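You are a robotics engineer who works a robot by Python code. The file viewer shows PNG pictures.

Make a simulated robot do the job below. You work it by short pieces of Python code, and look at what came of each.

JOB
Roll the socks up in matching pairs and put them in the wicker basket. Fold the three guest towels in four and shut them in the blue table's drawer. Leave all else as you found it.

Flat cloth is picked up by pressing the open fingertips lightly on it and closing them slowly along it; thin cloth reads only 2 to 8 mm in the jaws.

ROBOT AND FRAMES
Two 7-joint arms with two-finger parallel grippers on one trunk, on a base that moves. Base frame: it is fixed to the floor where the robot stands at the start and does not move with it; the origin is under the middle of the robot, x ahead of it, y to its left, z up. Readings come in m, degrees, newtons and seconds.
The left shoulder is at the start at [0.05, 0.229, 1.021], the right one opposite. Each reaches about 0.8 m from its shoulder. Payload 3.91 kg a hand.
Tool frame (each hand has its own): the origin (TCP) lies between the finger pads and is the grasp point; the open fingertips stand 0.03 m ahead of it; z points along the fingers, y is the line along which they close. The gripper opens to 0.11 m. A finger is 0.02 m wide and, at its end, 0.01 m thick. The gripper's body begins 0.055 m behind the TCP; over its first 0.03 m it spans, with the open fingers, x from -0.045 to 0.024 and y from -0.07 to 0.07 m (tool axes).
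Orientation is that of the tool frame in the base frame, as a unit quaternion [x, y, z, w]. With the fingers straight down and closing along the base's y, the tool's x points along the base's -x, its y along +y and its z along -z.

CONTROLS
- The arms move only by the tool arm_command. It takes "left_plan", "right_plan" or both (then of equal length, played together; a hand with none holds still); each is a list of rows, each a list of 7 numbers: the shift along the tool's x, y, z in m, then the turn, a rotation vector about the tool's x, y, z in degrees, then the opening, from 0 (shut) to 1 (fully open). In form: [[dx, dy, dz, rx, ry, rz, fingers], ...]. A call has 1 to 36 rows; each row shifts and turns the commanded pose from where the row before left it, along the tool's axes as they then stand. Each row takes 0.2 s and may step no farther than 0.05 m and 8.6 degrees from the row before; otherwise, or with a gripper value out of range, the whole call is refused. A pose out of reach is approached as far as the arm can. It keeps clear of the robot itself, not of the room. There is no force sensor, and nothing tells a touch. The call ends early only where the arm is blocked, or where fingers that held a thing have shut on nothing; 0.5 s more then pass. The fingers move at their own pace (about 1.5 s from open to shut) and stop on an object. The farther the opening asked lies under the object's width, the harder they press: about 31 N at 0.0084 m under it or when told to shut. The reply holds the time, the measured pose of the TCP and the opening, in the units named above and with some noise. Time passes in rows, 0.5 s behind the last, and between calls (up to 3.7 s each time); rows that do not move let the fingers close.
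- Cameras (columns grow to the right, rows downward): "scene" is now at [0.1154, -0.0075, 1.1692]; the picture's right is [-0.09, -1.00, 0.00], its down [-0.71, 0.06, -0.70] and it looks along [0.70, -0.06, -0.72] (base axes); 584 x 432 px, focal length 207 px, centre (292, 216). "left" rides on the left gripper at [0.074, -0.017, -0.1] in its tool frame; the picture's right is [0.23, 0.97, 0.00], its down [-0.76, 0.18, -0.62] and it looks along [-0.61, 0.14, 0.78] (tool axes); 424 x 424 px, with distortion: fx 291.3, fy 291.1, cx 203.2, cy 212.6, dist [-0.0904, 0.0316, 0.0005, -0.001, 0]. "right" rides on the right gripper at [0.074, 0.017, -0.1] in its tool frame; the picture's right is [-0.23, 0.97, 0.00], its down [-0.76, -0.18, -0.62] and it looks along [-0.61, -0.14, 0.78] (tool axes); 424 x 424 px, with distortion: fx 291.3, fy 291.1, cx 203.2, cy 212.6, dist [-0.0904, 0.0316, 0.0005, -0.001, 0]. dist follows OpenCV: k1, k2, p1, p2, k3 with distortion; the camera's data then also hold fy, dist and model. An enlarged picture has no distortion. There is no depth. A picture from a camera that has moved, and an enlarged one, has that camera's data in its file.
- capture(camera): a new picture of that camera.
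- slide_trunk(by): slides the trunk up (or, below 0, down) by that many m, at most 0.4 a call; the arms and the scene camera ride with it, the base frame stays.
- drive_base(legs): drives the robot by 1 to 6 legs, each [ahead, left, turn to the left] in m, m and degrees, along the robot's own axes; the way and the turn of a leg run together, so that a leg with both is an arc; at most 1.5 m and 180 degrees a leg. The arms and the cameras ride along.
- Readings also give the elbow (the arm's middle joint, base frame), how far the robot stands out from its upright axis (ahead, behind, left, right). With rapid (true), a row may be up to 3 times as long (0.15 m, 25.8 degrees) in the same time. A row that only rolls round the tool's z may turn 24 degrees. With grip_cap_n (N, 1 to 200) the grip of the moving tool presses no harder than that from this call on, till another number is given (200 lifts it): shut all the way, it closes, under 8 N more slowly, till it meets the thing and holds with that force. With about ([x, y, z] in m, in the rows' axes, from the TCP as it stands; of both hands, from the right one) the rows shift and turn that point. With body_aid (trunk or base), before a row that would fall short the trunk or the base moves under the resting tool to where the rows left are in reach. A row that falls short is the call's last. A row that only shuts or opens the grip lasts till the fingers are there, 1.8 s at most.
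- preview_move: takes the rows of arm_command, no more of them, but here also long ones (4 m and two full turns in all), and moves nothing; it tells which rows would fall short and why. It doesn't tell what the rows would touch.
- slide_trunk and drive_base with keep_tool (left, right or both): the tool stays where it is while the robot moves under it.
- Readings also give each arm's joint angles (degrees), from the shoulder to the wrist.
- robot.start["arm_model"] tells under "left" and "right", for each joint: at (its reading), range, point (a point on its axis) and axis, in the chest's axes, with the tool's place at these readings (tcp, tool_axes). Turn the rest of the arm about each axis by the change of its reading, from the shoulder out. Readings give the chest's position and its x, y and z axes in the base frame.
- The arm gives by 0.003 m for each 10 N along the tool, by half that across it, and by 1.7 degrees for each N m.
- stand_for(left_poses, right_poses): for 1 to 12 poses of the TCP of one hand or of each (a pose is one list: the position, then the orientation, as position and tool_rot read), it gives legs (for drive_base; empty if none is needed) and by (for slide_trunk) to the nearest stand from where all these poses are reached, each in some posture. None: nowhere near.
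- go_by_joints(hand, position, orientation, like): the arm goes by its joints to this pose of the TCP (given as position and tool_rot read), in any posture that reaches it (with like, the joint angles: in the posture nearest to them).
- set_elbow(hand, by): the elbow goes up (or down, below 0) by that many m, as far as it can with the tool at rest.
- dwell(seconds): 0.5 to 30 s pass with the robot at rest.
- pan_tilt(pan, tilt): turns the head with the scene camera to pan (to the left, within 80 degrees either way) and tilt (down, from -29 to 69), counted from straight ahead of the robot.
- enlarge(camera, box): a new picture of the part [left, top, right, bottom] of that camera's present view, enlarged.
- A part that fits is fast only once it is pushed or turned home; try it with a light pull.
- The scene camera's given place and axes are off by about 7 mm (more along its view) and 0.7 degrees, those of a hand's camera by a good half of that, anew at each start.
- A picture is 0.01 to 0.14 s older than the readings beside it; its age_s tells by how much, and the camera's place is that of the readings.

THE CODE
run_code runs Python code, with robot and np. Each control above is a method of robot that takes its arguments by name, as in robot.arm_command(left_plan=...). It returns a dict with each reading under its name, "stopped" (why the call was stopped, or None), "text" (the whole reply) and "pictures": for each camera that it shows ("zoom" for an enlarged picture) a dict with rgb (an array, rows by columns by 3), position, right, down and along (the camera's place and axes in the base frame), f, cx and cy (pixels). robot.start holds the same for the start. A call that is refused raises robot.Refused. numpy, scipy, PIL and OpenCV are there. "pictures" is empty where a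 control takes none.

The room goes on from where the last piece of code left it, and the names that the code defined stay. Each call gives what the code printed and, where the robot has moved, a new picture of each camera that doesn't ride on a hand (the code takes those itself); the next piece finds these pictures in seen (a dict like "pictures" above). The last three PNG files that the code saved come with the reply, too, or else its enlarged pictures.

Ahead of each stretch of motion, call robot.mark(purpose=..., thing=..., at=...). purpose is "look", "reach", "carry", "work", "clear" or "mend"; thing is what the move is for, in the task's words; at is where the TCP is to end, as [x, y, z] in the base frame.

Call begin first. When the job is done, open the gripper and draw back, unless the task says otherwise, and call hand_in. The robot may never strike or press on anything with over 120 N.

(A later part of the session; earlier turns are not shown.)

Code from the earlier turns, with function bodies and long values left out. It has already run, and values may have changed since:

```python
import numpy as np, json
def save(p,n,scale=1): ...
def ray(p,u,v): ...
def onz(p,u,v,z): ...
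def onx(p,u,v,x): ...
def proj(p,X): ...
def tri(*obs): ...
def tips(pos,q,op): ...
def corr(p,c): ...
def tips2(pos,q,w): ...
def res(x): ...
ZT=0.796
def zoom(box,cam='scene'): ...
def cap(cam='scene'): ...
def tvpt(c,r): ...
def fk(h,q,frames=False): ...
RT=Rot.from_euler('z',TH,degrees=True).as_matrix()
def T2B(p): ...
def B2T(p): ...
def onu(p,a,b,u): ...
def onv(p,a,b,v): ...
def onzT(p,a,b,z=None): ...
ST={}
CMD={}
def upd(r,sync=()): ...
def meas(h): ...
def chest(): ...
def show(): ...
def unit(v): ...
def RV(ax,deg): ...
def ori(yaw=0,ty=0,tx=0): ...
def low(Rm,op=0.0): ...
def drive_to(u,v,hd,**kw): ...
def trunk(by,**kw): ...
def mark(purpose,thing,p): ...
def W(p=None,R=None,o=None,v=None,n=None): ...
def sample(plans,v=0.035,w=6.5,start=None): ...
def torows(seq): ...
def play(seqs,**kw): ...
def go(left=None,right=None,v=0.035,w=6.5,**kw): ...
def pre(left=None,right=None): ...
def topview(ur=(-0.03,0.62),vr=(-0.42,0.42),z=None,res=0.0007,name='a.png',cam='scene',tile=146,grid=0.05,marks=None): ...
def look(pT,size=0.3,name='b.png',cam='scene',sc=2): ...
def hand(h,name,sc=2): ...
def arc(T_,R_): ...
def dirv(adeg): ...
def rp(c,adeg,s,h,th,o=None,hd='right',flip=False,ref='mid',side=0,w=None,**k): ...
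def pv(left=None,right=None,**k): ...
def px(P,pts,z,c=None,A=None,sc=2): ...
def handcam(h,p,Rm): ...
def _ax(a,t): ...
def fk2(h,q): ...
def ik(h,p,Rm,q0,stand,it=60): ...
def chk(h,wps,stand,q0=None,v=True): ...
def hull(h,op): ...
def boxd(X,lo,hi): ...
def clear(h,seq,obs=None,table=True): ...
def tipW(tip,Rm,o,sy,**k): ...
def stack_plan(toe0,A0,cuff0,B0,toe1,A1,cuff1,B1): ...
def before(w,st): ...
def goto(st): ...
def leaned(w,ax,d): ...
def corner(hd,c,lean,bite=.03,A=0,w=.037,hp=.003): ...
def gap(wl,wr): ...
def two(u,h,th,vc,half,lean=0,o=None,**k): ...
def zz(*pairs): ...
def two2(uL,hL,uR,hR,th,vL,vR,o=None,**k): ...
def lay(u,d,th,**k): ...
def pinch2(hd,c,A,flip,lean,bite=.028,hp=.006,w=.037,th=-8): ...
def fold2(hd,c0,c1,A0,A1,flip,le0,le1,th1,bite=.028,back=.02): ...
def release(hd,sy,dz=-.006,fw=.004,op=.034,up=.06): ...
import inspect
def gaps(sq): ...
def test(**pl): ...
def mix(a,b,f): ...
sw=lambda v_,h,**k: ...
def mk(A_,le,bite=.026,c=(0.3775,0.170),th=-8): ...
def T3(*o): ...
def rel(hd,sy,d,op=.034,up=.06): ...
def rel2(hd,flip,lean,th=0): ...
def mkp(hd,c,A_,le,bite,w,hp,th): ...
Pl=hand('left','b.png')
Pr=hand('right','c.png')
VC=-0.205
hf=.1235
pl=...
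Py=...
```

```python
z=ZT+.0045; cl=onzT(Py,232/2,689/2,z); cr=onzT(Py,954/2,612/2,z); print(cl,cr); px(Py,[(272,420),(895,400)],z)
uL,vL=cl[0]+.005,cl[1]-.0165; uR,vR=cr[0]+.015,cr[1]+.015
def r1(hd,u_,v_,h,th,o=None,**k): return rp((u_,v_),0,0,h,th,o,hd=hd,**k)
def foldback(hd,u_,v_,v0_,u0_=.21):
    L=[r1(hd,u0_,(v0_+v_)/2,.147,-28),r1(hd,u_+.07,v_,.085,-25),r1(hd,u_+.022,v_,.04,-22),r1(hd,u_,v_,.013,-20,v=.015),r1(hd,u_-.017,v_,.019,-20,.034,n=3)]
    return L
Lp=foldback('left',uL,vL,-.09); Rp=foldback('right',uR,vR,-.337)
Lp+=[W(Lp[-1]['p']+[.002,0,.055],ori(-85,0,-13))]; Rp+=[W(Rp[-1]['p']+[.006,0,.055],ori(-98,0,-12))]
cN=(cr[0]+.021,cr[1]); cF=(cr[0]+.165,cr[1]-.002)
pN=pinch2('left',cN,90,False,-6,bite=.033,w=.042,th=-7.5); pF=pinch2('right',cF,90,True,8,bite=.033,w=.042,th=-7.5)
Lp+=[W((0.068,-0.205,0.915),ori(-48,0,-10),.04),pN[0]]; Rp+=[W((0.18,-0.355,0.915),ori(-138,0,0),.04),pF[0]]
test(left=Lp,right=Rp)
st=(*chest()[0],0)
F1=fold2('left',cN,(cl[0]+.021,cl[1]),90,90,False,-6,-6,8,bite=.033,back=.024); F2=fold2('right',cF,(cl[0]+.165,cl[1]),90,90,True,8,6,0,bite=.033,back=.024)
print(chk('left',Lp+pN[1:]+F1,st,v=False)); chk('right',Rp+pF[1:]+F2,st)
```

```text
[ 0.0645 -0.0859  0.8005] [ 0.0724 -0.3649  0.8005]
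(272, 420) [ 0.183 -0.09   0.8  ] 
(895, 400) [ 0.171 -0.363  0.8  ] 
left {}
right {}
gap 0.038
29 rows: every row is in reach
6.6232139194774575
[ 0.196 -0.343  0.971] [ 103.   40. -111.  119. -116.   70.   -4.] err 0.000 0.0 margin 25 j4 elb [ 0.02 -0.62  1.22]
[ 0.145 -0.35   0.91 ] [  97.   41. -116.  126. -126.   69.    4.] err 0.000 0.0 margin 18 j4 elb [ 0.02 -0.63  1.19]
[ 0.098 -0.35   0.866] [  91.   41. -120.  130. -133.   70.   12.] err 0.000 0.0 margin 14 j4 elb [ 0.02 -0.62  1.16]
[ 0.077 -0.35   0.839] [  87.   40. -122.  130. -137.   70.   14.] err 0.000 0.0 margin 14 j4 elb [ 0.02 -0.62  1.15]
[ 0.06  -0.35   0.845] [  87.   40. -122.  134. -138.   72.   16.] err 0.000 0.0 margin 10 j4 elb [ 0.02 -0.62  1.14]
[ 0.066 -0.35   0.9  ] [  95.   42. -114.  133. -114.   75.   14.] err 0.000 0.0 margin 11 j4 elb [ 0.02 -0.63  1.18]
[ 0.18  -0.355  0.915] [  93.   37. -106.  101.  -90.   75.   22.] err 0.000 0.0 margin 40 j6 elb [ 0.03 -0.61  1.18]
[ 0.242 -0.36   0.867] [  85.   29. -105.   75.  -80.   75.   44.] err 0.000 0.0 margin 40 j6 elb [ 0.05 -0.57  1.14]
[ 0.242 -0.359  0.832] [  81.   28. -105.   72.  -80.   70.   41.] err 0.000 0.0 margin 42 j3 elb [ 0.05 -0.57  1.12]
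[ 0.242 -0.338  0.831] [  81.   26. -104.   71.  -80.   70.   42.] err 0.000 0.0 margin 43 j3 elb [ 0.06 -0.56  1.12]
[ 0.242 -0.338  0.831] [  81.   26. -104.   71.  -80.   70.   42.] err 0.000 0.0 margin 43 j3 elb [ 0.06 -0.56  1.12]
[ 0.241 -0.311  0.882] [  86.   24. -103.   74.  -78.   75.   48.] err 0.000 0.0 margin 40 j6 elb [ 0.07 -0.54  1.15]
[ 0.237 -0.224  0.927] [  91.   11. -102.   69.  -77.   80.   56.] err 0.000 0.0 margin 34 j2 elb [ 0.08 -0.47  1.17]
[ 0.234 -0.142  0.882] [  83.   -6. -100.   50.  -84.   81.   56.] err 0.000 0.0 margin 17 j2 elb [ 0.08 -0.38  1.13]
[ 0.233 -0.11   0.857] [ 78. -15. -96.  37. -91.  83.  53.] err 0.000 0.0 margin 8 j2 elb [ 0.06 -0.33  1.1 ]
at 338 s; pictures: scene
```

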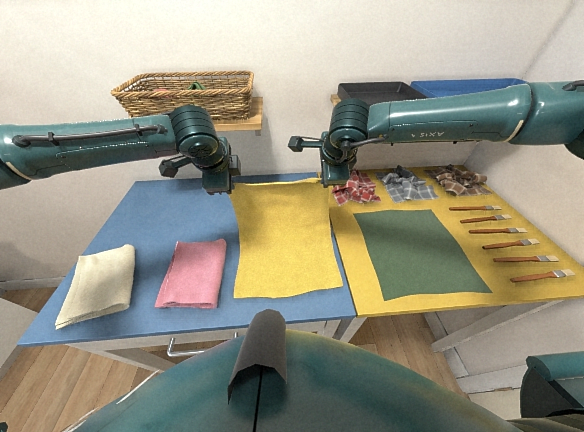

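```python
mark('work','yellow guest towel',Lp[3]['p'])
go(left=Lp[:4],right=Rp[:4]); print(ST['left_opening'],ST['right_opening'])
Pl0=hand('left','b.png'); Pr0=hand('right','c.png')
mark('reach','yellow guest towel',Lp[-1]['p'])
go(left=Lp[4:],right=Rp[4:]); show()
Py=look((0.15,VC-.02,ZT+.01),0.48,'a.png'); Pl=hand('left','b.png'); Pr=hand('right','c.png')
```

```text
0.0029 0.004
left p [ 0.0907 -0.3577  0.8651] cmd-err mm [0.4 0.  0.2] deg 0.2 open 0.0427 q [70.6, -14.7, -92.5, 74.8, 65.4, -92.9, 90.5] elb [ 0.05 -0.08  1.07]
right p [ 0.2413 -0.3596  0.8669] cmd-err mm [-0.3  0.1  0.4] deg 0.2 open 0.0427 q [84.4, 29.5, -103.0, 75.0, -81.0, 75.3, 44.0] elb [ 0.05 -0.57  1.14]
t 344.6 chest [-0.2744 -0.2072  1.1708] hd 0.1 stopped None
at 345 s; pictures: scene, a.png, b.png, c.png
```

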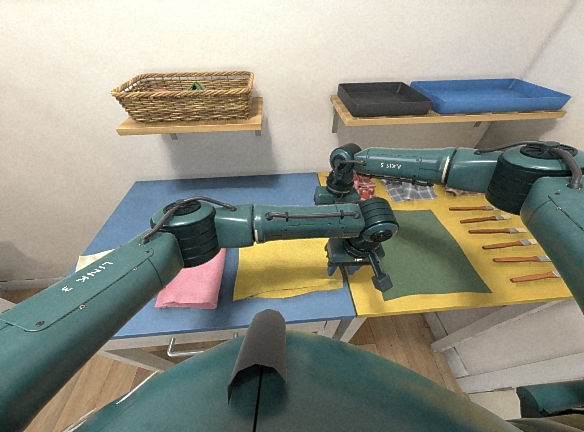

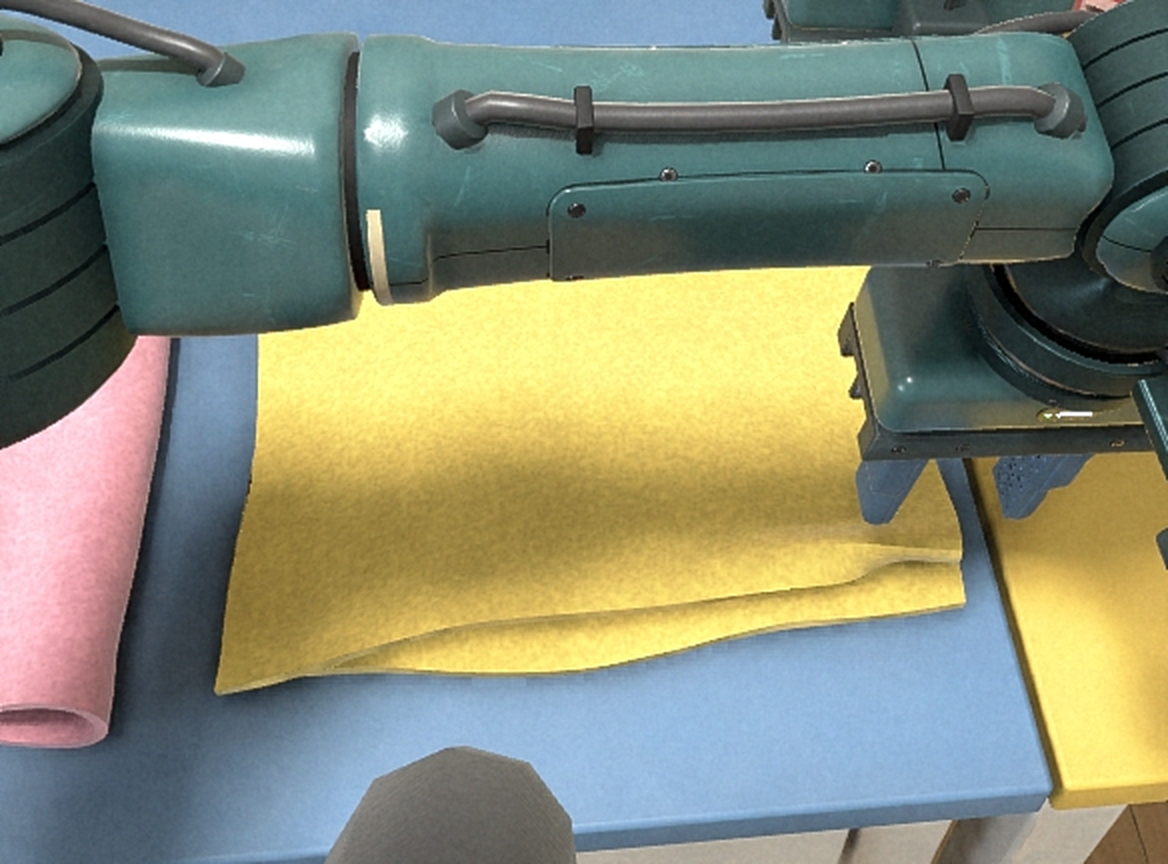

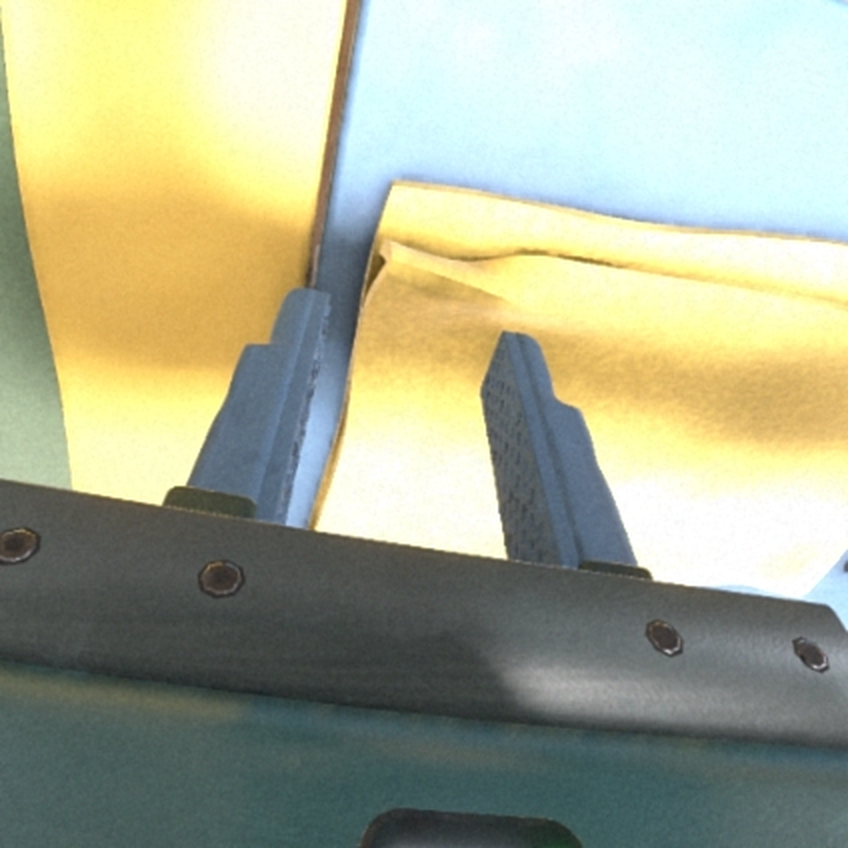

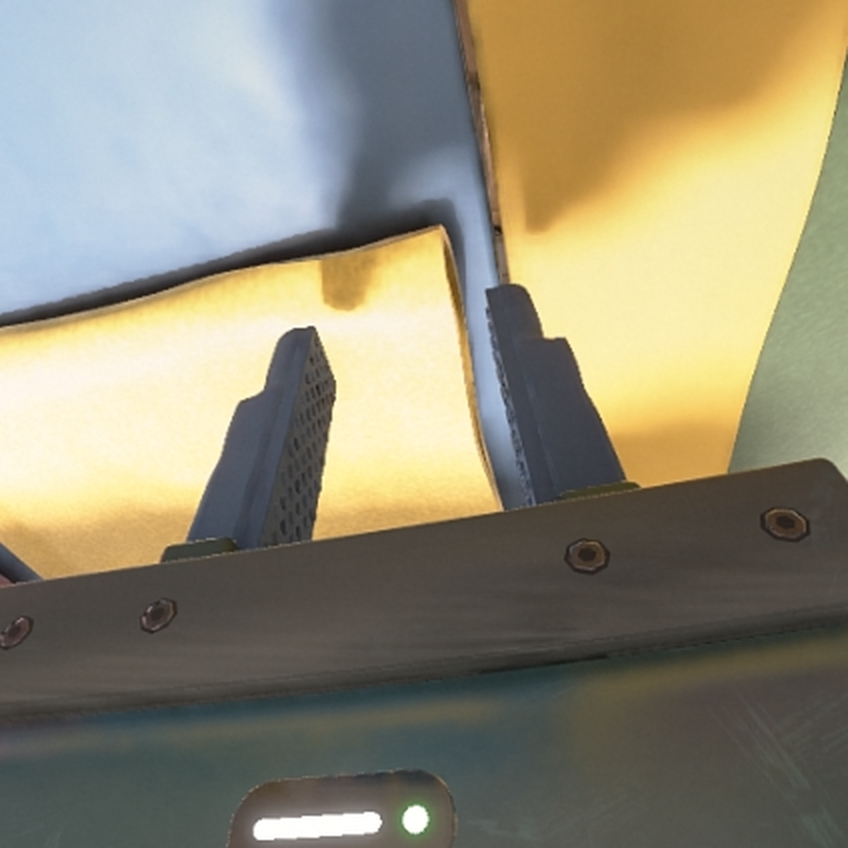

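```python
px(Pl,[(393,182),(366,285),(340,420),(312,525)],ZT+.004); px(Pl,[(384,241)],ZT+.009); px(Pl,[(388,262)],ZT+.017)
px(Pr,[(443,226),(461,290),(475,400),(500,505)],ZT+.008); px(Pr,[(443,226)],ZT+.016)
px(Py,[(217,692),(258,420)],ZT+.007); px(Pl,[(808,590)],ZT+.008)
```

```text
(393, 182) [ 0.067 -0.363  0.8  ] 
(366, 285) [ 0.1   -0.365  0.8  ] 
(340, 420) [ 0.159 -0.363  0.8  ] 
(312, 525) [ 0.227 -0.366  0.8  ] 
(384, 241) [ 0.082 -0.363  0.805] 
(388, 262) [ 0.084 -0.362  0.813] 
(443, 226) [ 0.249 -0.366  0.804] 
(461, 290) [ 0.227 -0.368  0.804] 
(475, 400) [ 0.179 -0.365  0.804] 
(500, 505) [ 0.112 -0.365  0.804] 
(443, 226) [ 0.253 -0.367  0.812] 
(217, 692) [ 0.056 -0.086  0.803] 
(258, 420) [ 0.168 -0.089  0.803] 
(808, 590) [ 0.248 -0.068  0.804]
at 345 s; pictures: none, as the robot has not moved
```

```python
cN=(0.101,-0.3645); cF=(0.234,-0.367)
pN=pinch2('left',cN,90,False,-7,bite=.033,w=.041,th=-7.5); pF=pinch2('right',cF,90,True,8,bite=.033,w=.041,th=-7.5)
F1=fold2('left',cN,(0.095,-0.087),90,90,False,-7,-7,8,bite=.033,back=.024); F2=fold2('right',cF,(0.229,-0.087),90,90,True,8,7,0,bite=.033,back=.024)
if test(left=pN[1:]+F1,right=pF[1:]+F2):
    mark('reach','yellow guest towel',pN[2]['p'])
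    go(left=pN[1:],right=pF[1:]); show()
    Py=look((0.12,-.34,ZT+.01),0.25,'a.png'); Pl=hand('left','b.png'); Pr=hand('right','c.png')
    if min(ST['left_opening'],ST['right_opening'])>.007:
        mark('work','yellow guest towel',F1[-1]['p'])
        go(left=F1,right=F2); show()
        Py=look((0.15,-.16,ZT+.01),0.35,'a.png'); Pl=hand('left','b.png'); Pr=hand('right','c.png')
```

```text
left {}
right {}
gap 0.052
21 rows: every row is in reach
left p [ 0.0969 -0.3374  0.8318] cmd-err mm [-0.5 -1.4  2. ] deg 0.4 open 0.0103 q [69.1, -13.2, -96.8, 74.0, 63.5, -91.1, 90.7] elb [ 0.05 -0.07  1.06]
right p [ 0.2377 -0.3385  0.8323] cmd-err mm [-0.4 -0.1  0.9] deg 0.3 open 0.0088 q [81.2, 27.0, -104.5, 72.7, -80.1, 69.5, 43.5] elb [ 0.06 -0.56  1.12]
t 347.2 chest [-0.2748 -0.2072  1.1702] hd 0.1 stopped None
left p [ 0.0905 -0.1066  0.8544] cmd-err mm [-0.8  0.3 -0.4] deg 0.3 open 0.0077 q [65.7, 41.2, -89.6, 121.0, 60.3, -77.1, 80.8] elb [-0.    0.21  1.07]
right p [ 0.2321 -0.1111  0.8574] cmd-err mm [-0.6 -0.1  0.8] deg 0.4 open 0.0088 q [80.8, -16.0, -104.8, 36.4, -80.0, 79.8, 52.1] elb [ 0.06 -0.33  1.12]
t 349.9 chest [-0.2744 -0.2072  1.1707] hd 0.1 stopped None
at 350 s; pictures: scene, a.png, b.png, c.png
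```

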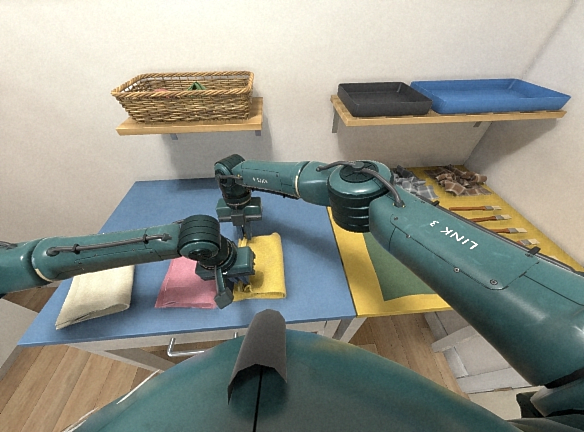

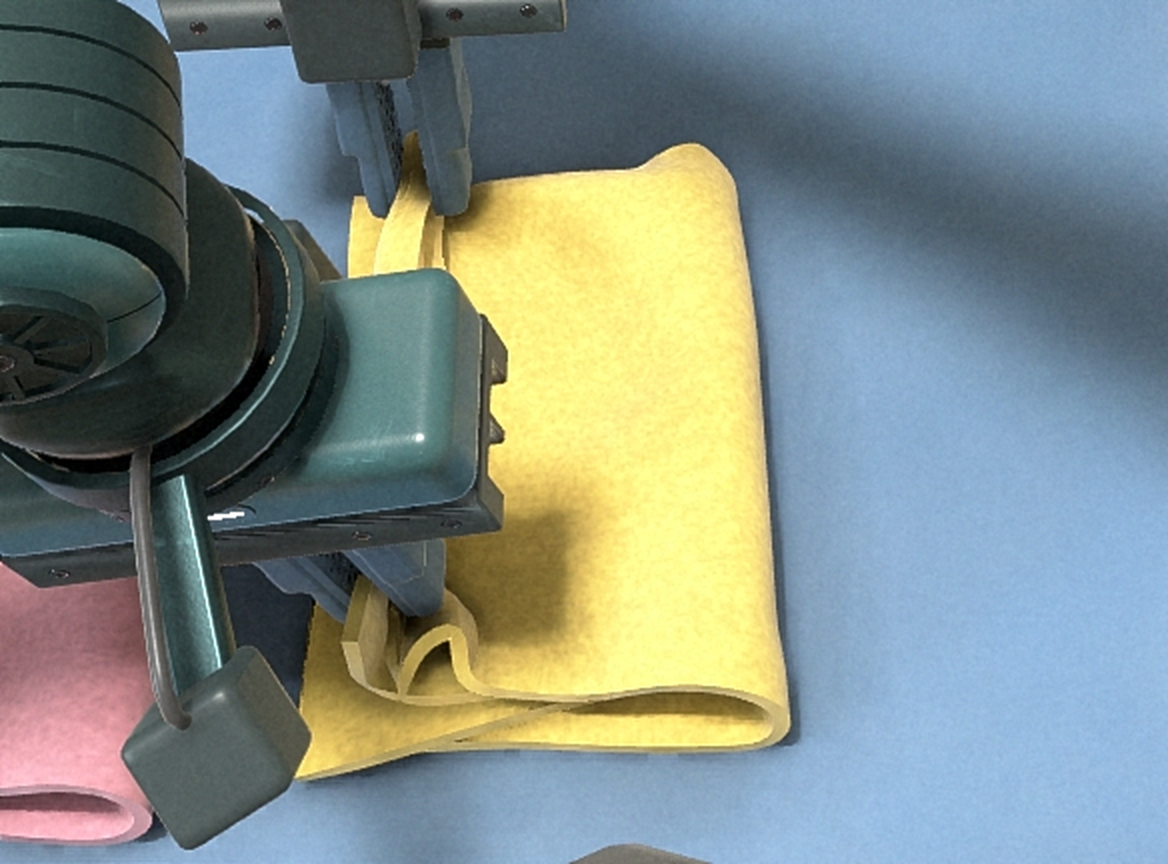

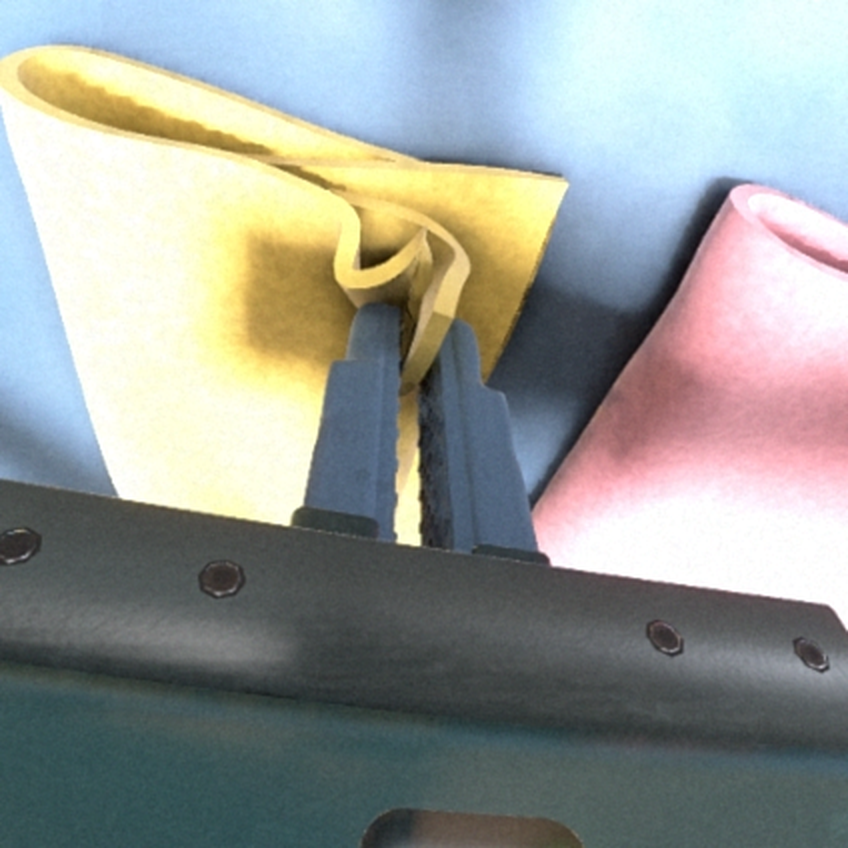

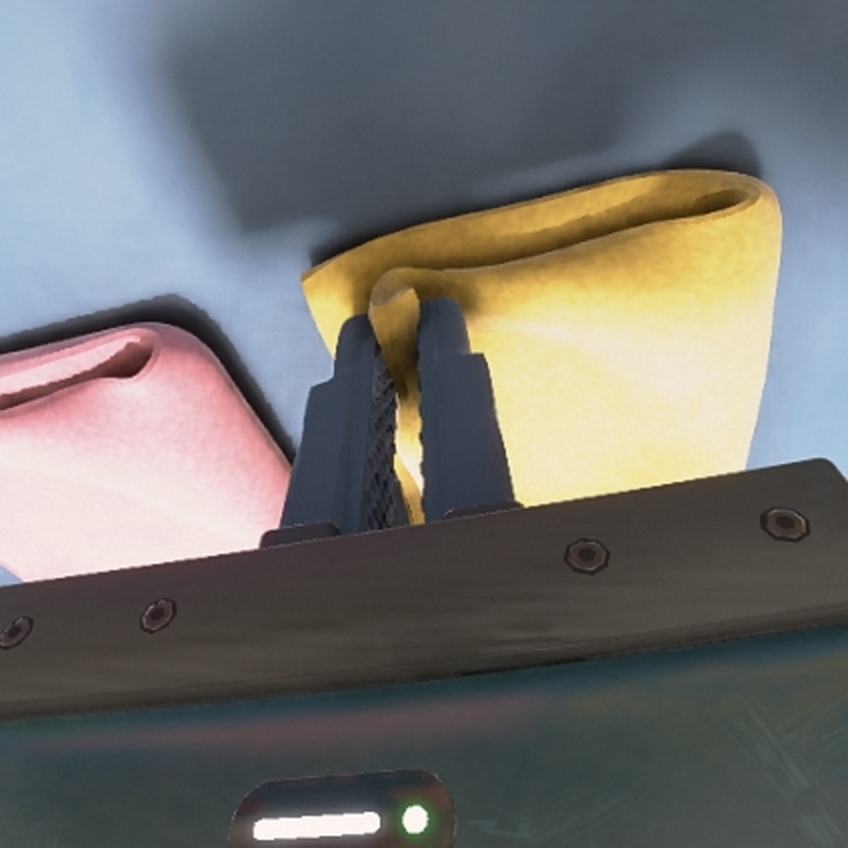

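```python
def rel2(hd,flip,lean,th=0,h2=.031,dv=.03):
    p,Rm=CMD[hd]; tip=p+Rm[:,2]*.03; u_,v_=tip[0],tip[1]
    f=lambda dv,h,th_,o,**k: leaned(rp((u_,v_),90,dv,h,th_,o,hd=hd,flip=flip,**k),dirv(90),lean)
    return [f(.002,.024,th+2,None,v=.012),f(.015,.025,th+1,.038,n=3),f(dv,h2,th,.038,v=.012),f(dv,.075,th-4,.038)]
Lp=rel2('left',False,-7,4,h2=.029)+[W((0.095,-0.035,0.915),ori(-35,0,-8)),W((0.12,0.04,0.92),ori(-90,0,-28),.038)]
Rp=rel2('right',True,7,-4,h2=.033,dv=.028)+[W((0.23,-0.24,0.935),ori(-145,0,0)),W((0.17,-0.45,0.97),ori(-90,0,-15),.038)]
if test(left=Lp,right=Rp) and gaps(sample(dict(left=Lp,right=Rp)))>.03:
    mark('clear','yellow guest towel',Lp[-1]['p'])
    go(left=Lp,right=Rp); show()
    Py=look((0.15,-.16,ZT+.01),0.35,'a.png'); Pl=hand('left','b.png')
```

```text
left {}
right {'shelf': 0.044}
gap 0.049
22 rows: every row is in reach
left p [0.1194 0.0397 0.9194] cmd-err mm [-0.6 -0.3 -0.6] deg 0.1 open 0.0381 q [81.1, 69.1, -100.0, 135.4, 47.1, -70.6, -14.9] elb [-0.1   0.3   1.15]
right p [ 0.1696 -0.4501  0.9703] cmd-err mm [-0.4 -0.1  0.3] deg 0.1 open 0.0378 q [103.2, 59.0, -108.9, 118.9, -101.2, 72.8, -28.0] elb [-0.05 -0.69  1.2 ]
t 354.8 chest [-0.2743 -0.2072  1.1699] hd 0.1 stopped None
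at 355 s; pictures: scene, a.png, b.png
```

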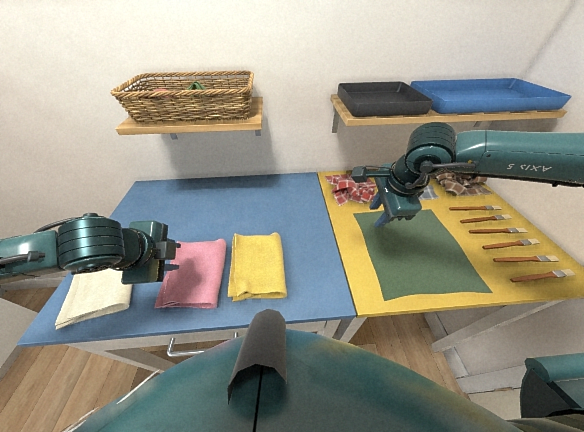

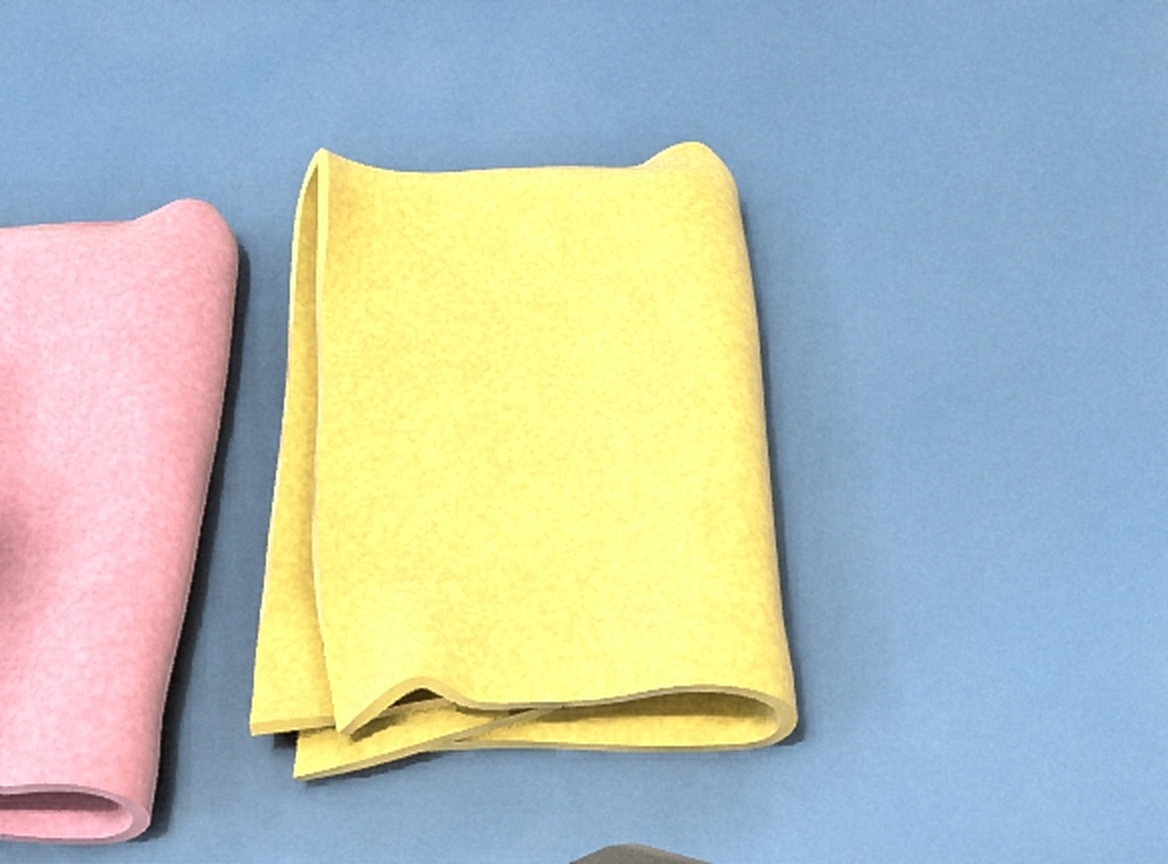

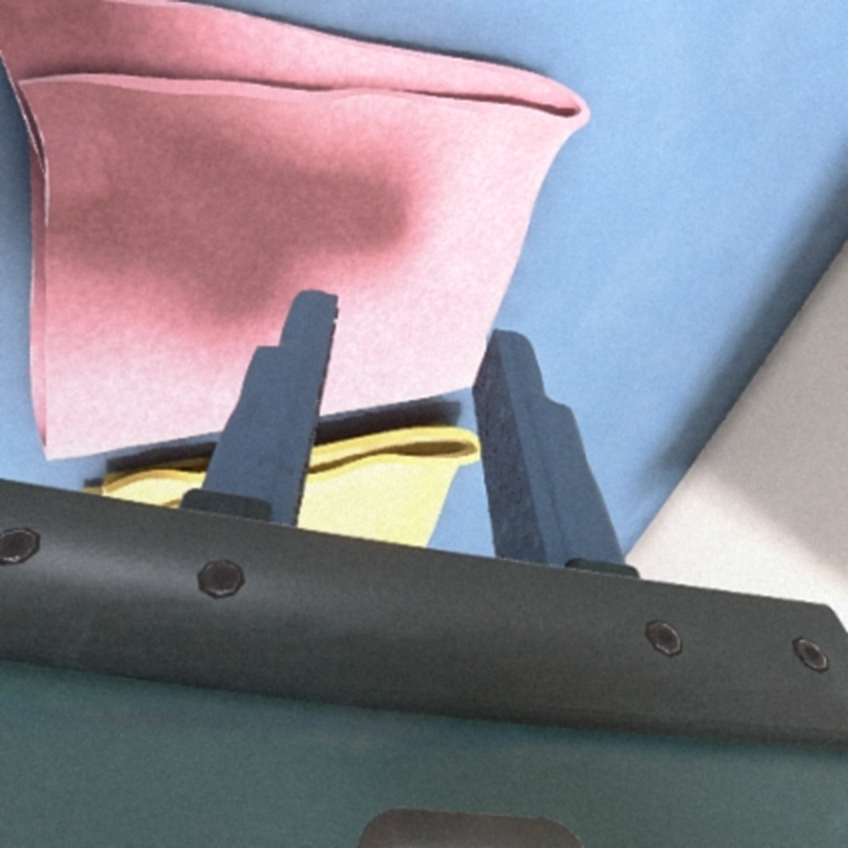

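```python
print(B2T([0,0,0])); print(ST['text'][-900:] if 'text' in ST else ST.keys())
st=(-0.51,-0.207,1.17,0)
def hw(u,th=-65,o=None,v_=.04,z=.7136,back=.010,le=0,**k):
    Rm=ori(-90,0,th)@RV([0,1,0],le); return W(np.array([u,v_,z])-Rm[:,2]*back,Rm,o,**k)
q0=None
seq=[W(CMD['left'][0]+[-.236,0,0],CMD['left'][1]),hw(-.08,-55,z=.76),hw(-.029),hw(-.12),hw(-.22),hw(-.309)]
chk('left',seq,st)
print(); chk('left',[seq[0],rp((.045,.23),17,.045,.012,-10,.06,hd='left',ref='front'),rp((-.03,.19),0,0,.10,-20,hd='left'),rp((-.21,.19),0,0,-.10,-8,hd='left'),rp((.05,.02),0,.045,.012,-10,.06,hd='left',ref='front'),rp((-.21,.0),0,0,-.10,-8,hd='left'),rp((.07,-.155),0,.045,.012,-10,.06,hd='left',ref='front'),rp((-.21,-.17),0,0,-.10,-8,hd='left')],st)
T_=topview((-0.02,0.3),(-0.28,0.38),z=ZT+.012,res=.0006,name='c.png')
Z=look((-0.03,0,.71),0.3,'a.png')
```

```text
[-0.5412  0.1351  0.    ]
t: 354.8
left_position: [0.667, -0.0243, 0.9194]
left_tool_rot: [0.649, 0.721, 0.18, 0.161]
left_opening: 0.0381
left_joint angles: [81.1, 69.1, -100.0, 135.4, 47.1, -70.6, -14.9]
left_elbow: [0.422, 0.2162, 1.1471]
right_position: [0.7692, -0.5059, 0.9703]
right_tool_rot: [0.663, 0.737, 0.097, 0.088]
right_opening: 0.0378
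right_joint angles: [103.2, 59.0, -108.9, 118.9, -101.2, 72.8, -28.0]
right_elbow: [0.5751, -0.7699, 1.204]
left joints allow a turn about the tool's z of: [170.0, -190.0]
right joints allow a turn about the tool's z of: [200.0, -140.0]
trunk travel left (down, up): [-0.39, 0.113]
robot x, y, heading: [0.3037, -0.3132, 6.0]
stands out: [0.48, 0.3, 0.57, 0.55]
chest position: [0.3019, -0.3118, 1.1699]
chest axes: [[0.9942, 0.1079, -0.0001], [-0.1079, 0.9942, 0.0], [0.0001, 0.0, 1.0]]
head pan, tilt: [-5.0, 45.7]
[-0.116  0.04   0.92 ] [  81.   69. -100.  135.   47.  -71.  -15.] err 0.000 0.0 margin 9 j4 elb [-0.33  0.31  1.15]
[-0.088  0.04   0.766] [  51.   57. -108.  114.  -22.  -61.   21.] err 0.000 0.0 margin 30 j4 elb [-0.32  0.27  1.05]
[-0.038  0.04   0.718] [  45.   47. -106.   93.  -37.  -58.   35.] err 0.000 0.0 margin 41 j3 elb [-0.3   0.24  1.01]
[-0.129  0.04   0.718] [  38.   52. -109.  105.  -45.  -69.   36.] err 0.000 0.0 margin 38 j3 elb [-0.34  0.26  1.  ]
[-0.229  0.04   0.718] [  29.   55. -114.  111.  -55.  -81.   37.] err 0.000 0.0 margin 33 j3 elb [-0.37  0.26  1.  ]
[-0.318  0.04   0.718] [  17.   55. -117.  112.  -65.  -90.   38.] err 0.000 0.0 margin 25 j6 elb [-0.41  0.26  0.98]

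[-0.116  0.04   0.92 ] [  81.   69. -100.  135.   47.  -71.  -15.] err 0.000 0.0 margin 9 j4 elb [-0.33  0.31  1.15]
[0.055 0.233 0.833] [  78.   52. -100.   62.   87.  -61.  -61.] err 0.000 0.0 margin 47 j3 elb [-0.26  0.25  1.12]
[-0.04   0.19   0.925] [  88.   77. -100.  106.   75.  -62.  -56.] err 0.000 0.0 margin 38 j4 elb [-0.37  0.32  1.16]
[-0.214  0.19   0.726] [  66.   80. -118.  112.   51.  -40.  -38.] err 0.000 0.0 margin 29 j3 elb [-0.4   0.32  1.13]
[0.06  0.02  0.833] [  80.   36. -103.   75.   80.  -63.  -47.] err 0.000 0.0 margin 44 j3 elb [-0.2   0.19  1.12]
[-0.214 -0.     0.726] [  64.   51. -118.  120.   38.  -61.   -1.] err 0.000 0.0 margin 24 j4 elb [-0.28  0.25  1.07]
[ 0.08  -0.155  0.833] [  79.    8. -101.   56.   80.  -67.  -38.] err 0.000 0.0 margin 31 j2 elb [-0.16  0.05  1.11]
[-0.214 -0.17   0.726] [  66.   17. -118.  109.   46.  -70.   18.] err 0.000 0.0 margin 29 j3 elb [-0.19  0.1   1.04]
at 355 s; pictures: c.png, a.png
```

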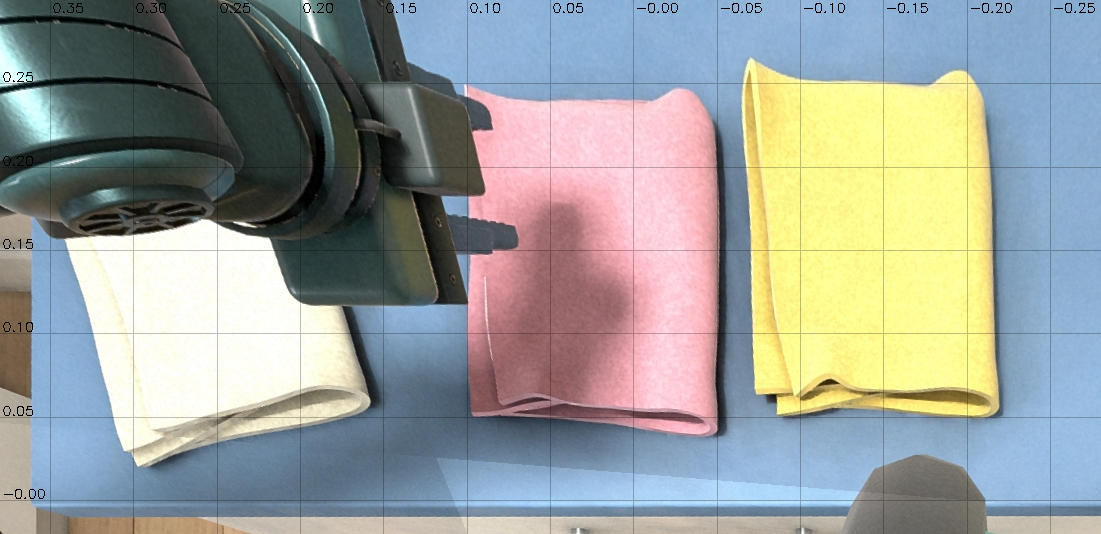

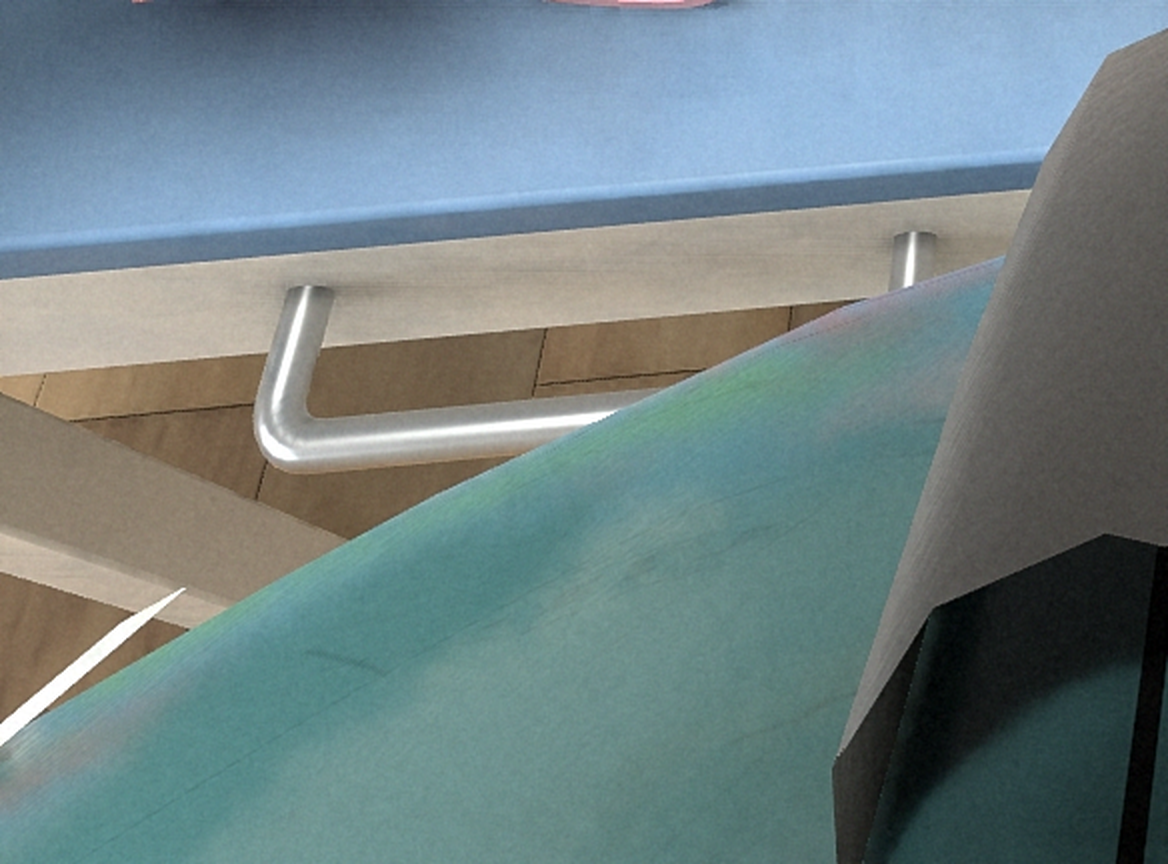

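```python
sh=lambda w: W(w['p']+[.236,0,0],w['R'],w['o'])
ok=pv(left=[sh(w) for w in seq[1:]])
for vv in (.02,0,-.03,-.06):
    print(vv); pv(left=[sh(w) for w in [hw(-.08,-55,z=.76),hw(-.029),hw(-.32,v_=vv)]])
if ok:
    mark('reach',"blue table's drawer",CMD['left'][0]+[-.236,0,0])
    drive_to(-0.51,-0.207,0); show()
    Z=look((-0.03,0.02,.73),0.3,'a.png'); Pl=hand('left','b.png')
```

```text
16 rows: every row is in reach
0.02
16 rows: left hand would fall short: row 14, 15, 16 (row 14: the arm would meet the robot's body; short by 0.004 m and 0.0 degrees; the last pose is in reach with the trunk moved by -0.05 m; with body_aid the robot looks for a place from which the rows are in reach)
0
16 rows: left hand would fall short: row 14, 15, 16 (row 14: the arm would meet the robot's body; short by 0.041 m and 0.0 degrees; no clear posture reaches the last pose from here; it does with the base -0.1 m ahead and 0.0 to the left; it does with the tool turned by [-13.0, -1.0, -27.0] degrees about the base axes; with body_aid the robot looks for a place from which the rows are in reach)
-0.03
16 rows: left hand would fall short: row 13, 14, 15, 16 (row 13: the arm would meet the robot's body; short by 0.004 m and 0.0 degrees; no clear posture reaches the last pose from here; it does with the base -0.071 m ahead and -0.071 to the left; with body_aid the robot looks for a place from which the rows are in reach)
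-0.06
17 rows: left hand would fall short: row 14, 15, 16, 17 (row 14: the arm would meet the robot's body; short by 0.038 m and 0.0 degrees; no clear posture reaches the last pose from here; it does with the base 0.0 m ahead and -0.1 to the left; with body_aid the robot looks for a place from which the rows are in reach)
left p [-0.1187  0.0392  0.9196] cmd-err mm [0. 0. 0.] deg 0.0 open 0.0381 q [81.1, 69.1, -100.0, 135.4, 47.1, -70.6, -14.8] elb [-0.34  0.3   1.15]
right p [-0.0688 -0.4495  0.9706] cmd-err mm [0. 0. 0.] deg 0.0 open 0.0378 q [103.3, 58.9, -108.9, 118.9, -101.2, 72.7, -27.9] elb [-0.29 -0.69  1.2 ]
t 356.8 chest [-0.5126 -0.2071  1.17  ] hd 0.1 stopped None
at 357 s; pictures: scene, a.png, b.png
```

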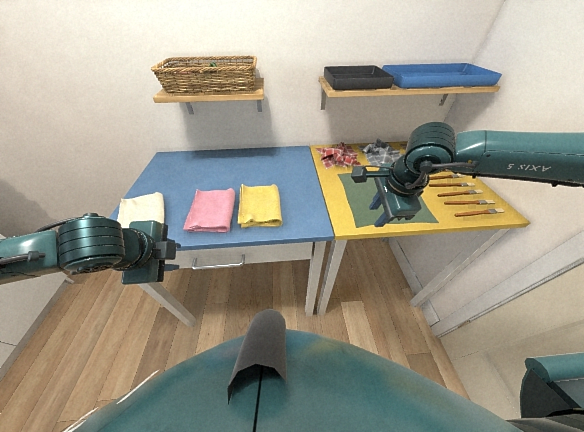

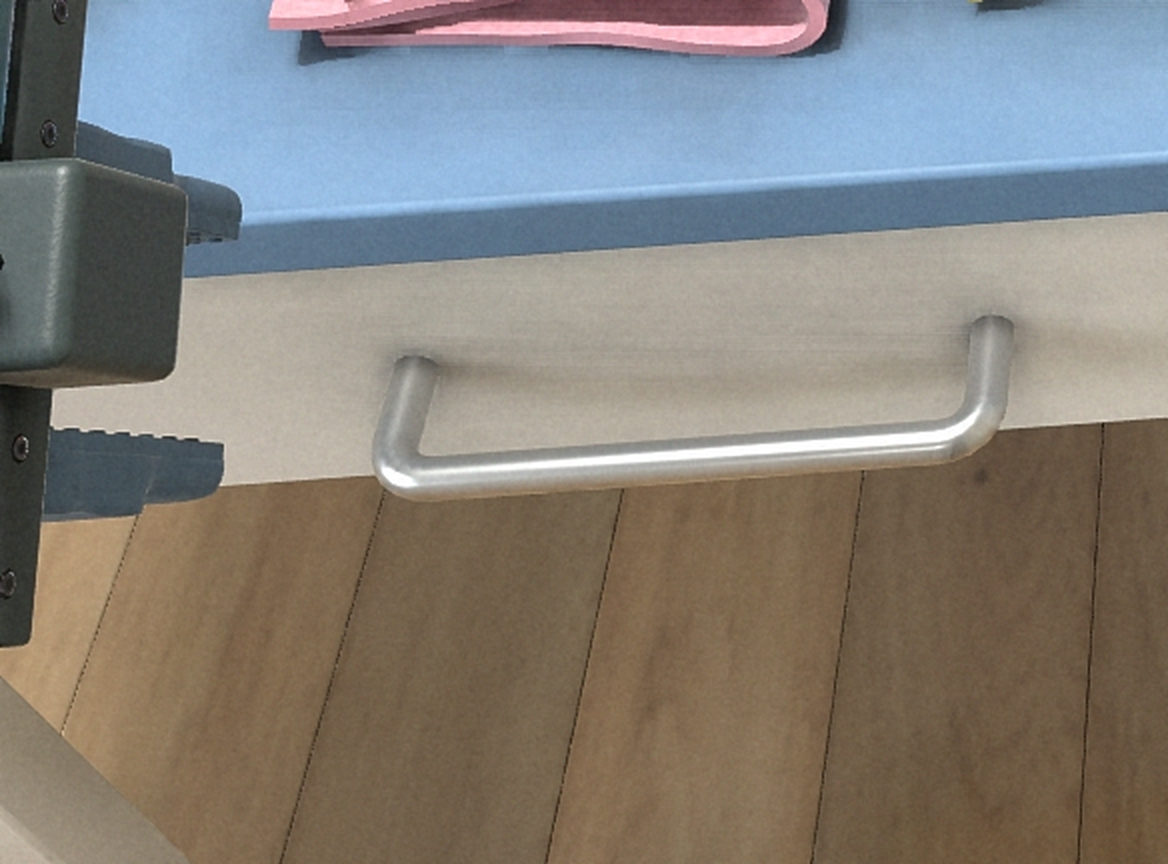

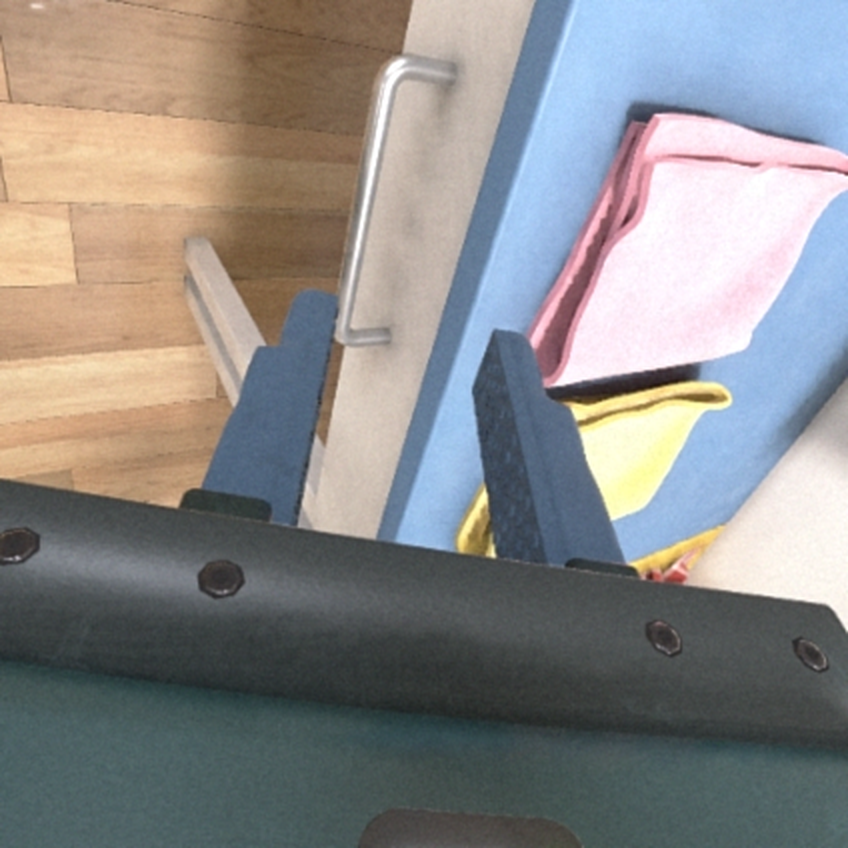

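```python
T3((Z,415,368),(Pl,452,73)); T3((Z,991,328),(Pl,387,335)); T3((Z,400,472),(Pl,394,68)); T3((Z,975,432),(Pl,346,337))
# bar axis from two planes
def plane(P,a,b):
    o,d1=ray(P,a[0]/2,a[1]/2); _,d2=ray(P,b[0]/2,b[1]/2); n=np.cross(d1@RT,d2@RT); n/=np.linalg.norm(n); return n,n@B2T(o)
n1,d1=plane(Z,(480,475),(900,444)); n2,d2=plane(Pl,(378,125),(348,280))
for vv in(-.05,0,.045): print(np.linalg.solve(np.array([n1,n2,[0,1,0]]),[d1,d2,vv]))
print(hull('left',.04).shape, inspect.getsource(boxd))
```

```text
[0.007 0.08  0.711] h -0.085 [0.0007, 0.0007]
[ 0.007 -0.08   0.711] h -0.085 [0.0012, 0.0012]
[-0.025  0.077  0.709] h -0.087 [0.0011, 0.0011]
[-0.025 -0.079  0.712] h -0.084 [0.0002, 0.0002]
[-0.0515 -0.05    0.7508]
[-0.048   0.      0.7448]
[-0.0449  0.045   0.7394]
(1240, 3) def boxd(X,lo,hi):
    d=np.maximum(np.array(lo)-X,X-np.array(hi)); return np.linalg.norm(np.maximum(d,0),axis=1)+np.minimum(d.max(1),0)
at 357 s; pictures: none, as the robot has not moved
```

```python
px(Z,[(480,475),(900,444)],.7115)
hw2=lambda u,**k: hw(u,v_=.045,z=.712,back=.011,**k)
Lp=[hw(-.085,-58,.036,v_=.045,z=.745),hw2(-.028,o=.036,v=.018),hw2(-.028,o=0,n=3),W(n=1)]
pull=[hw2(-.248,v=.028)]
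if test(left=Lp+[hw2(-.318)]):
    mark('reach',"blue table's drawer",Lp[1]['p'])
    go(left=Lp); show(); Pl=hand('left','b.png')
    if .007<ST['left_opening']<.016:
        mark('work',"blue table's drawer",pull[-1]['p'])
        go(left=pull); show()
        Z=look((-0.1,0.0,.70),0.8,'a.png'); Pl=hand('left','c.png')
```

```text
(480, 475) [-0.028  0.054  0.712] 
(900, 444) [-0.028 -0.059  0.712] 
left {}
22 rows: every row is in reach
left p [-0.0385  0.0457  0.715 ] cmd-err mm [-0.6  0.7 -1.6] deg 0.3 open 0.0117 q [45.8, 47.1, -106.7, 92.2, -37.7, -56.8, 35.8] elb [-0.31  0.24  1.01]
right p [-0.0688 -0.4493  0.9704] cmd-err mm [ 0.   0.2 -0.2] deg 0.2 open 0.0378 q [103.2, 58.9, -108.9, 118.9, -101.2, 72.7, -27.9] elb [-0.29 -0.69  1.2 ]
t 360.7 chest [-0.5124 -0.2069  1.1702] hd 0.1 stopped None
left p [-0.2579  0.045   0.7168] cmd-err mm [0.1 0.  0.2] deg 0.3 open 0.0117 q [26.2, 55.5, -116.3, 111.7, -58.7, -83.4, 38.6] elb [-0.39  0.27  1.  ]
right p [-0.0691 -0.4495  0.9704] cmd-err mm [-0.3  0.  -0.2] deg 0.0 open 0.0378 q [103.3, 58.9, -108.9, 119.0, -101.2, 72.8, -27.9] elb [-0.29 -0.69  1.2 ]
t 362.8 chest [-0.5128 -0.2071  1.1696] hd 0.1 stopped None
at 363 s; pictures: scene, b.png, a.png, c.png
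```

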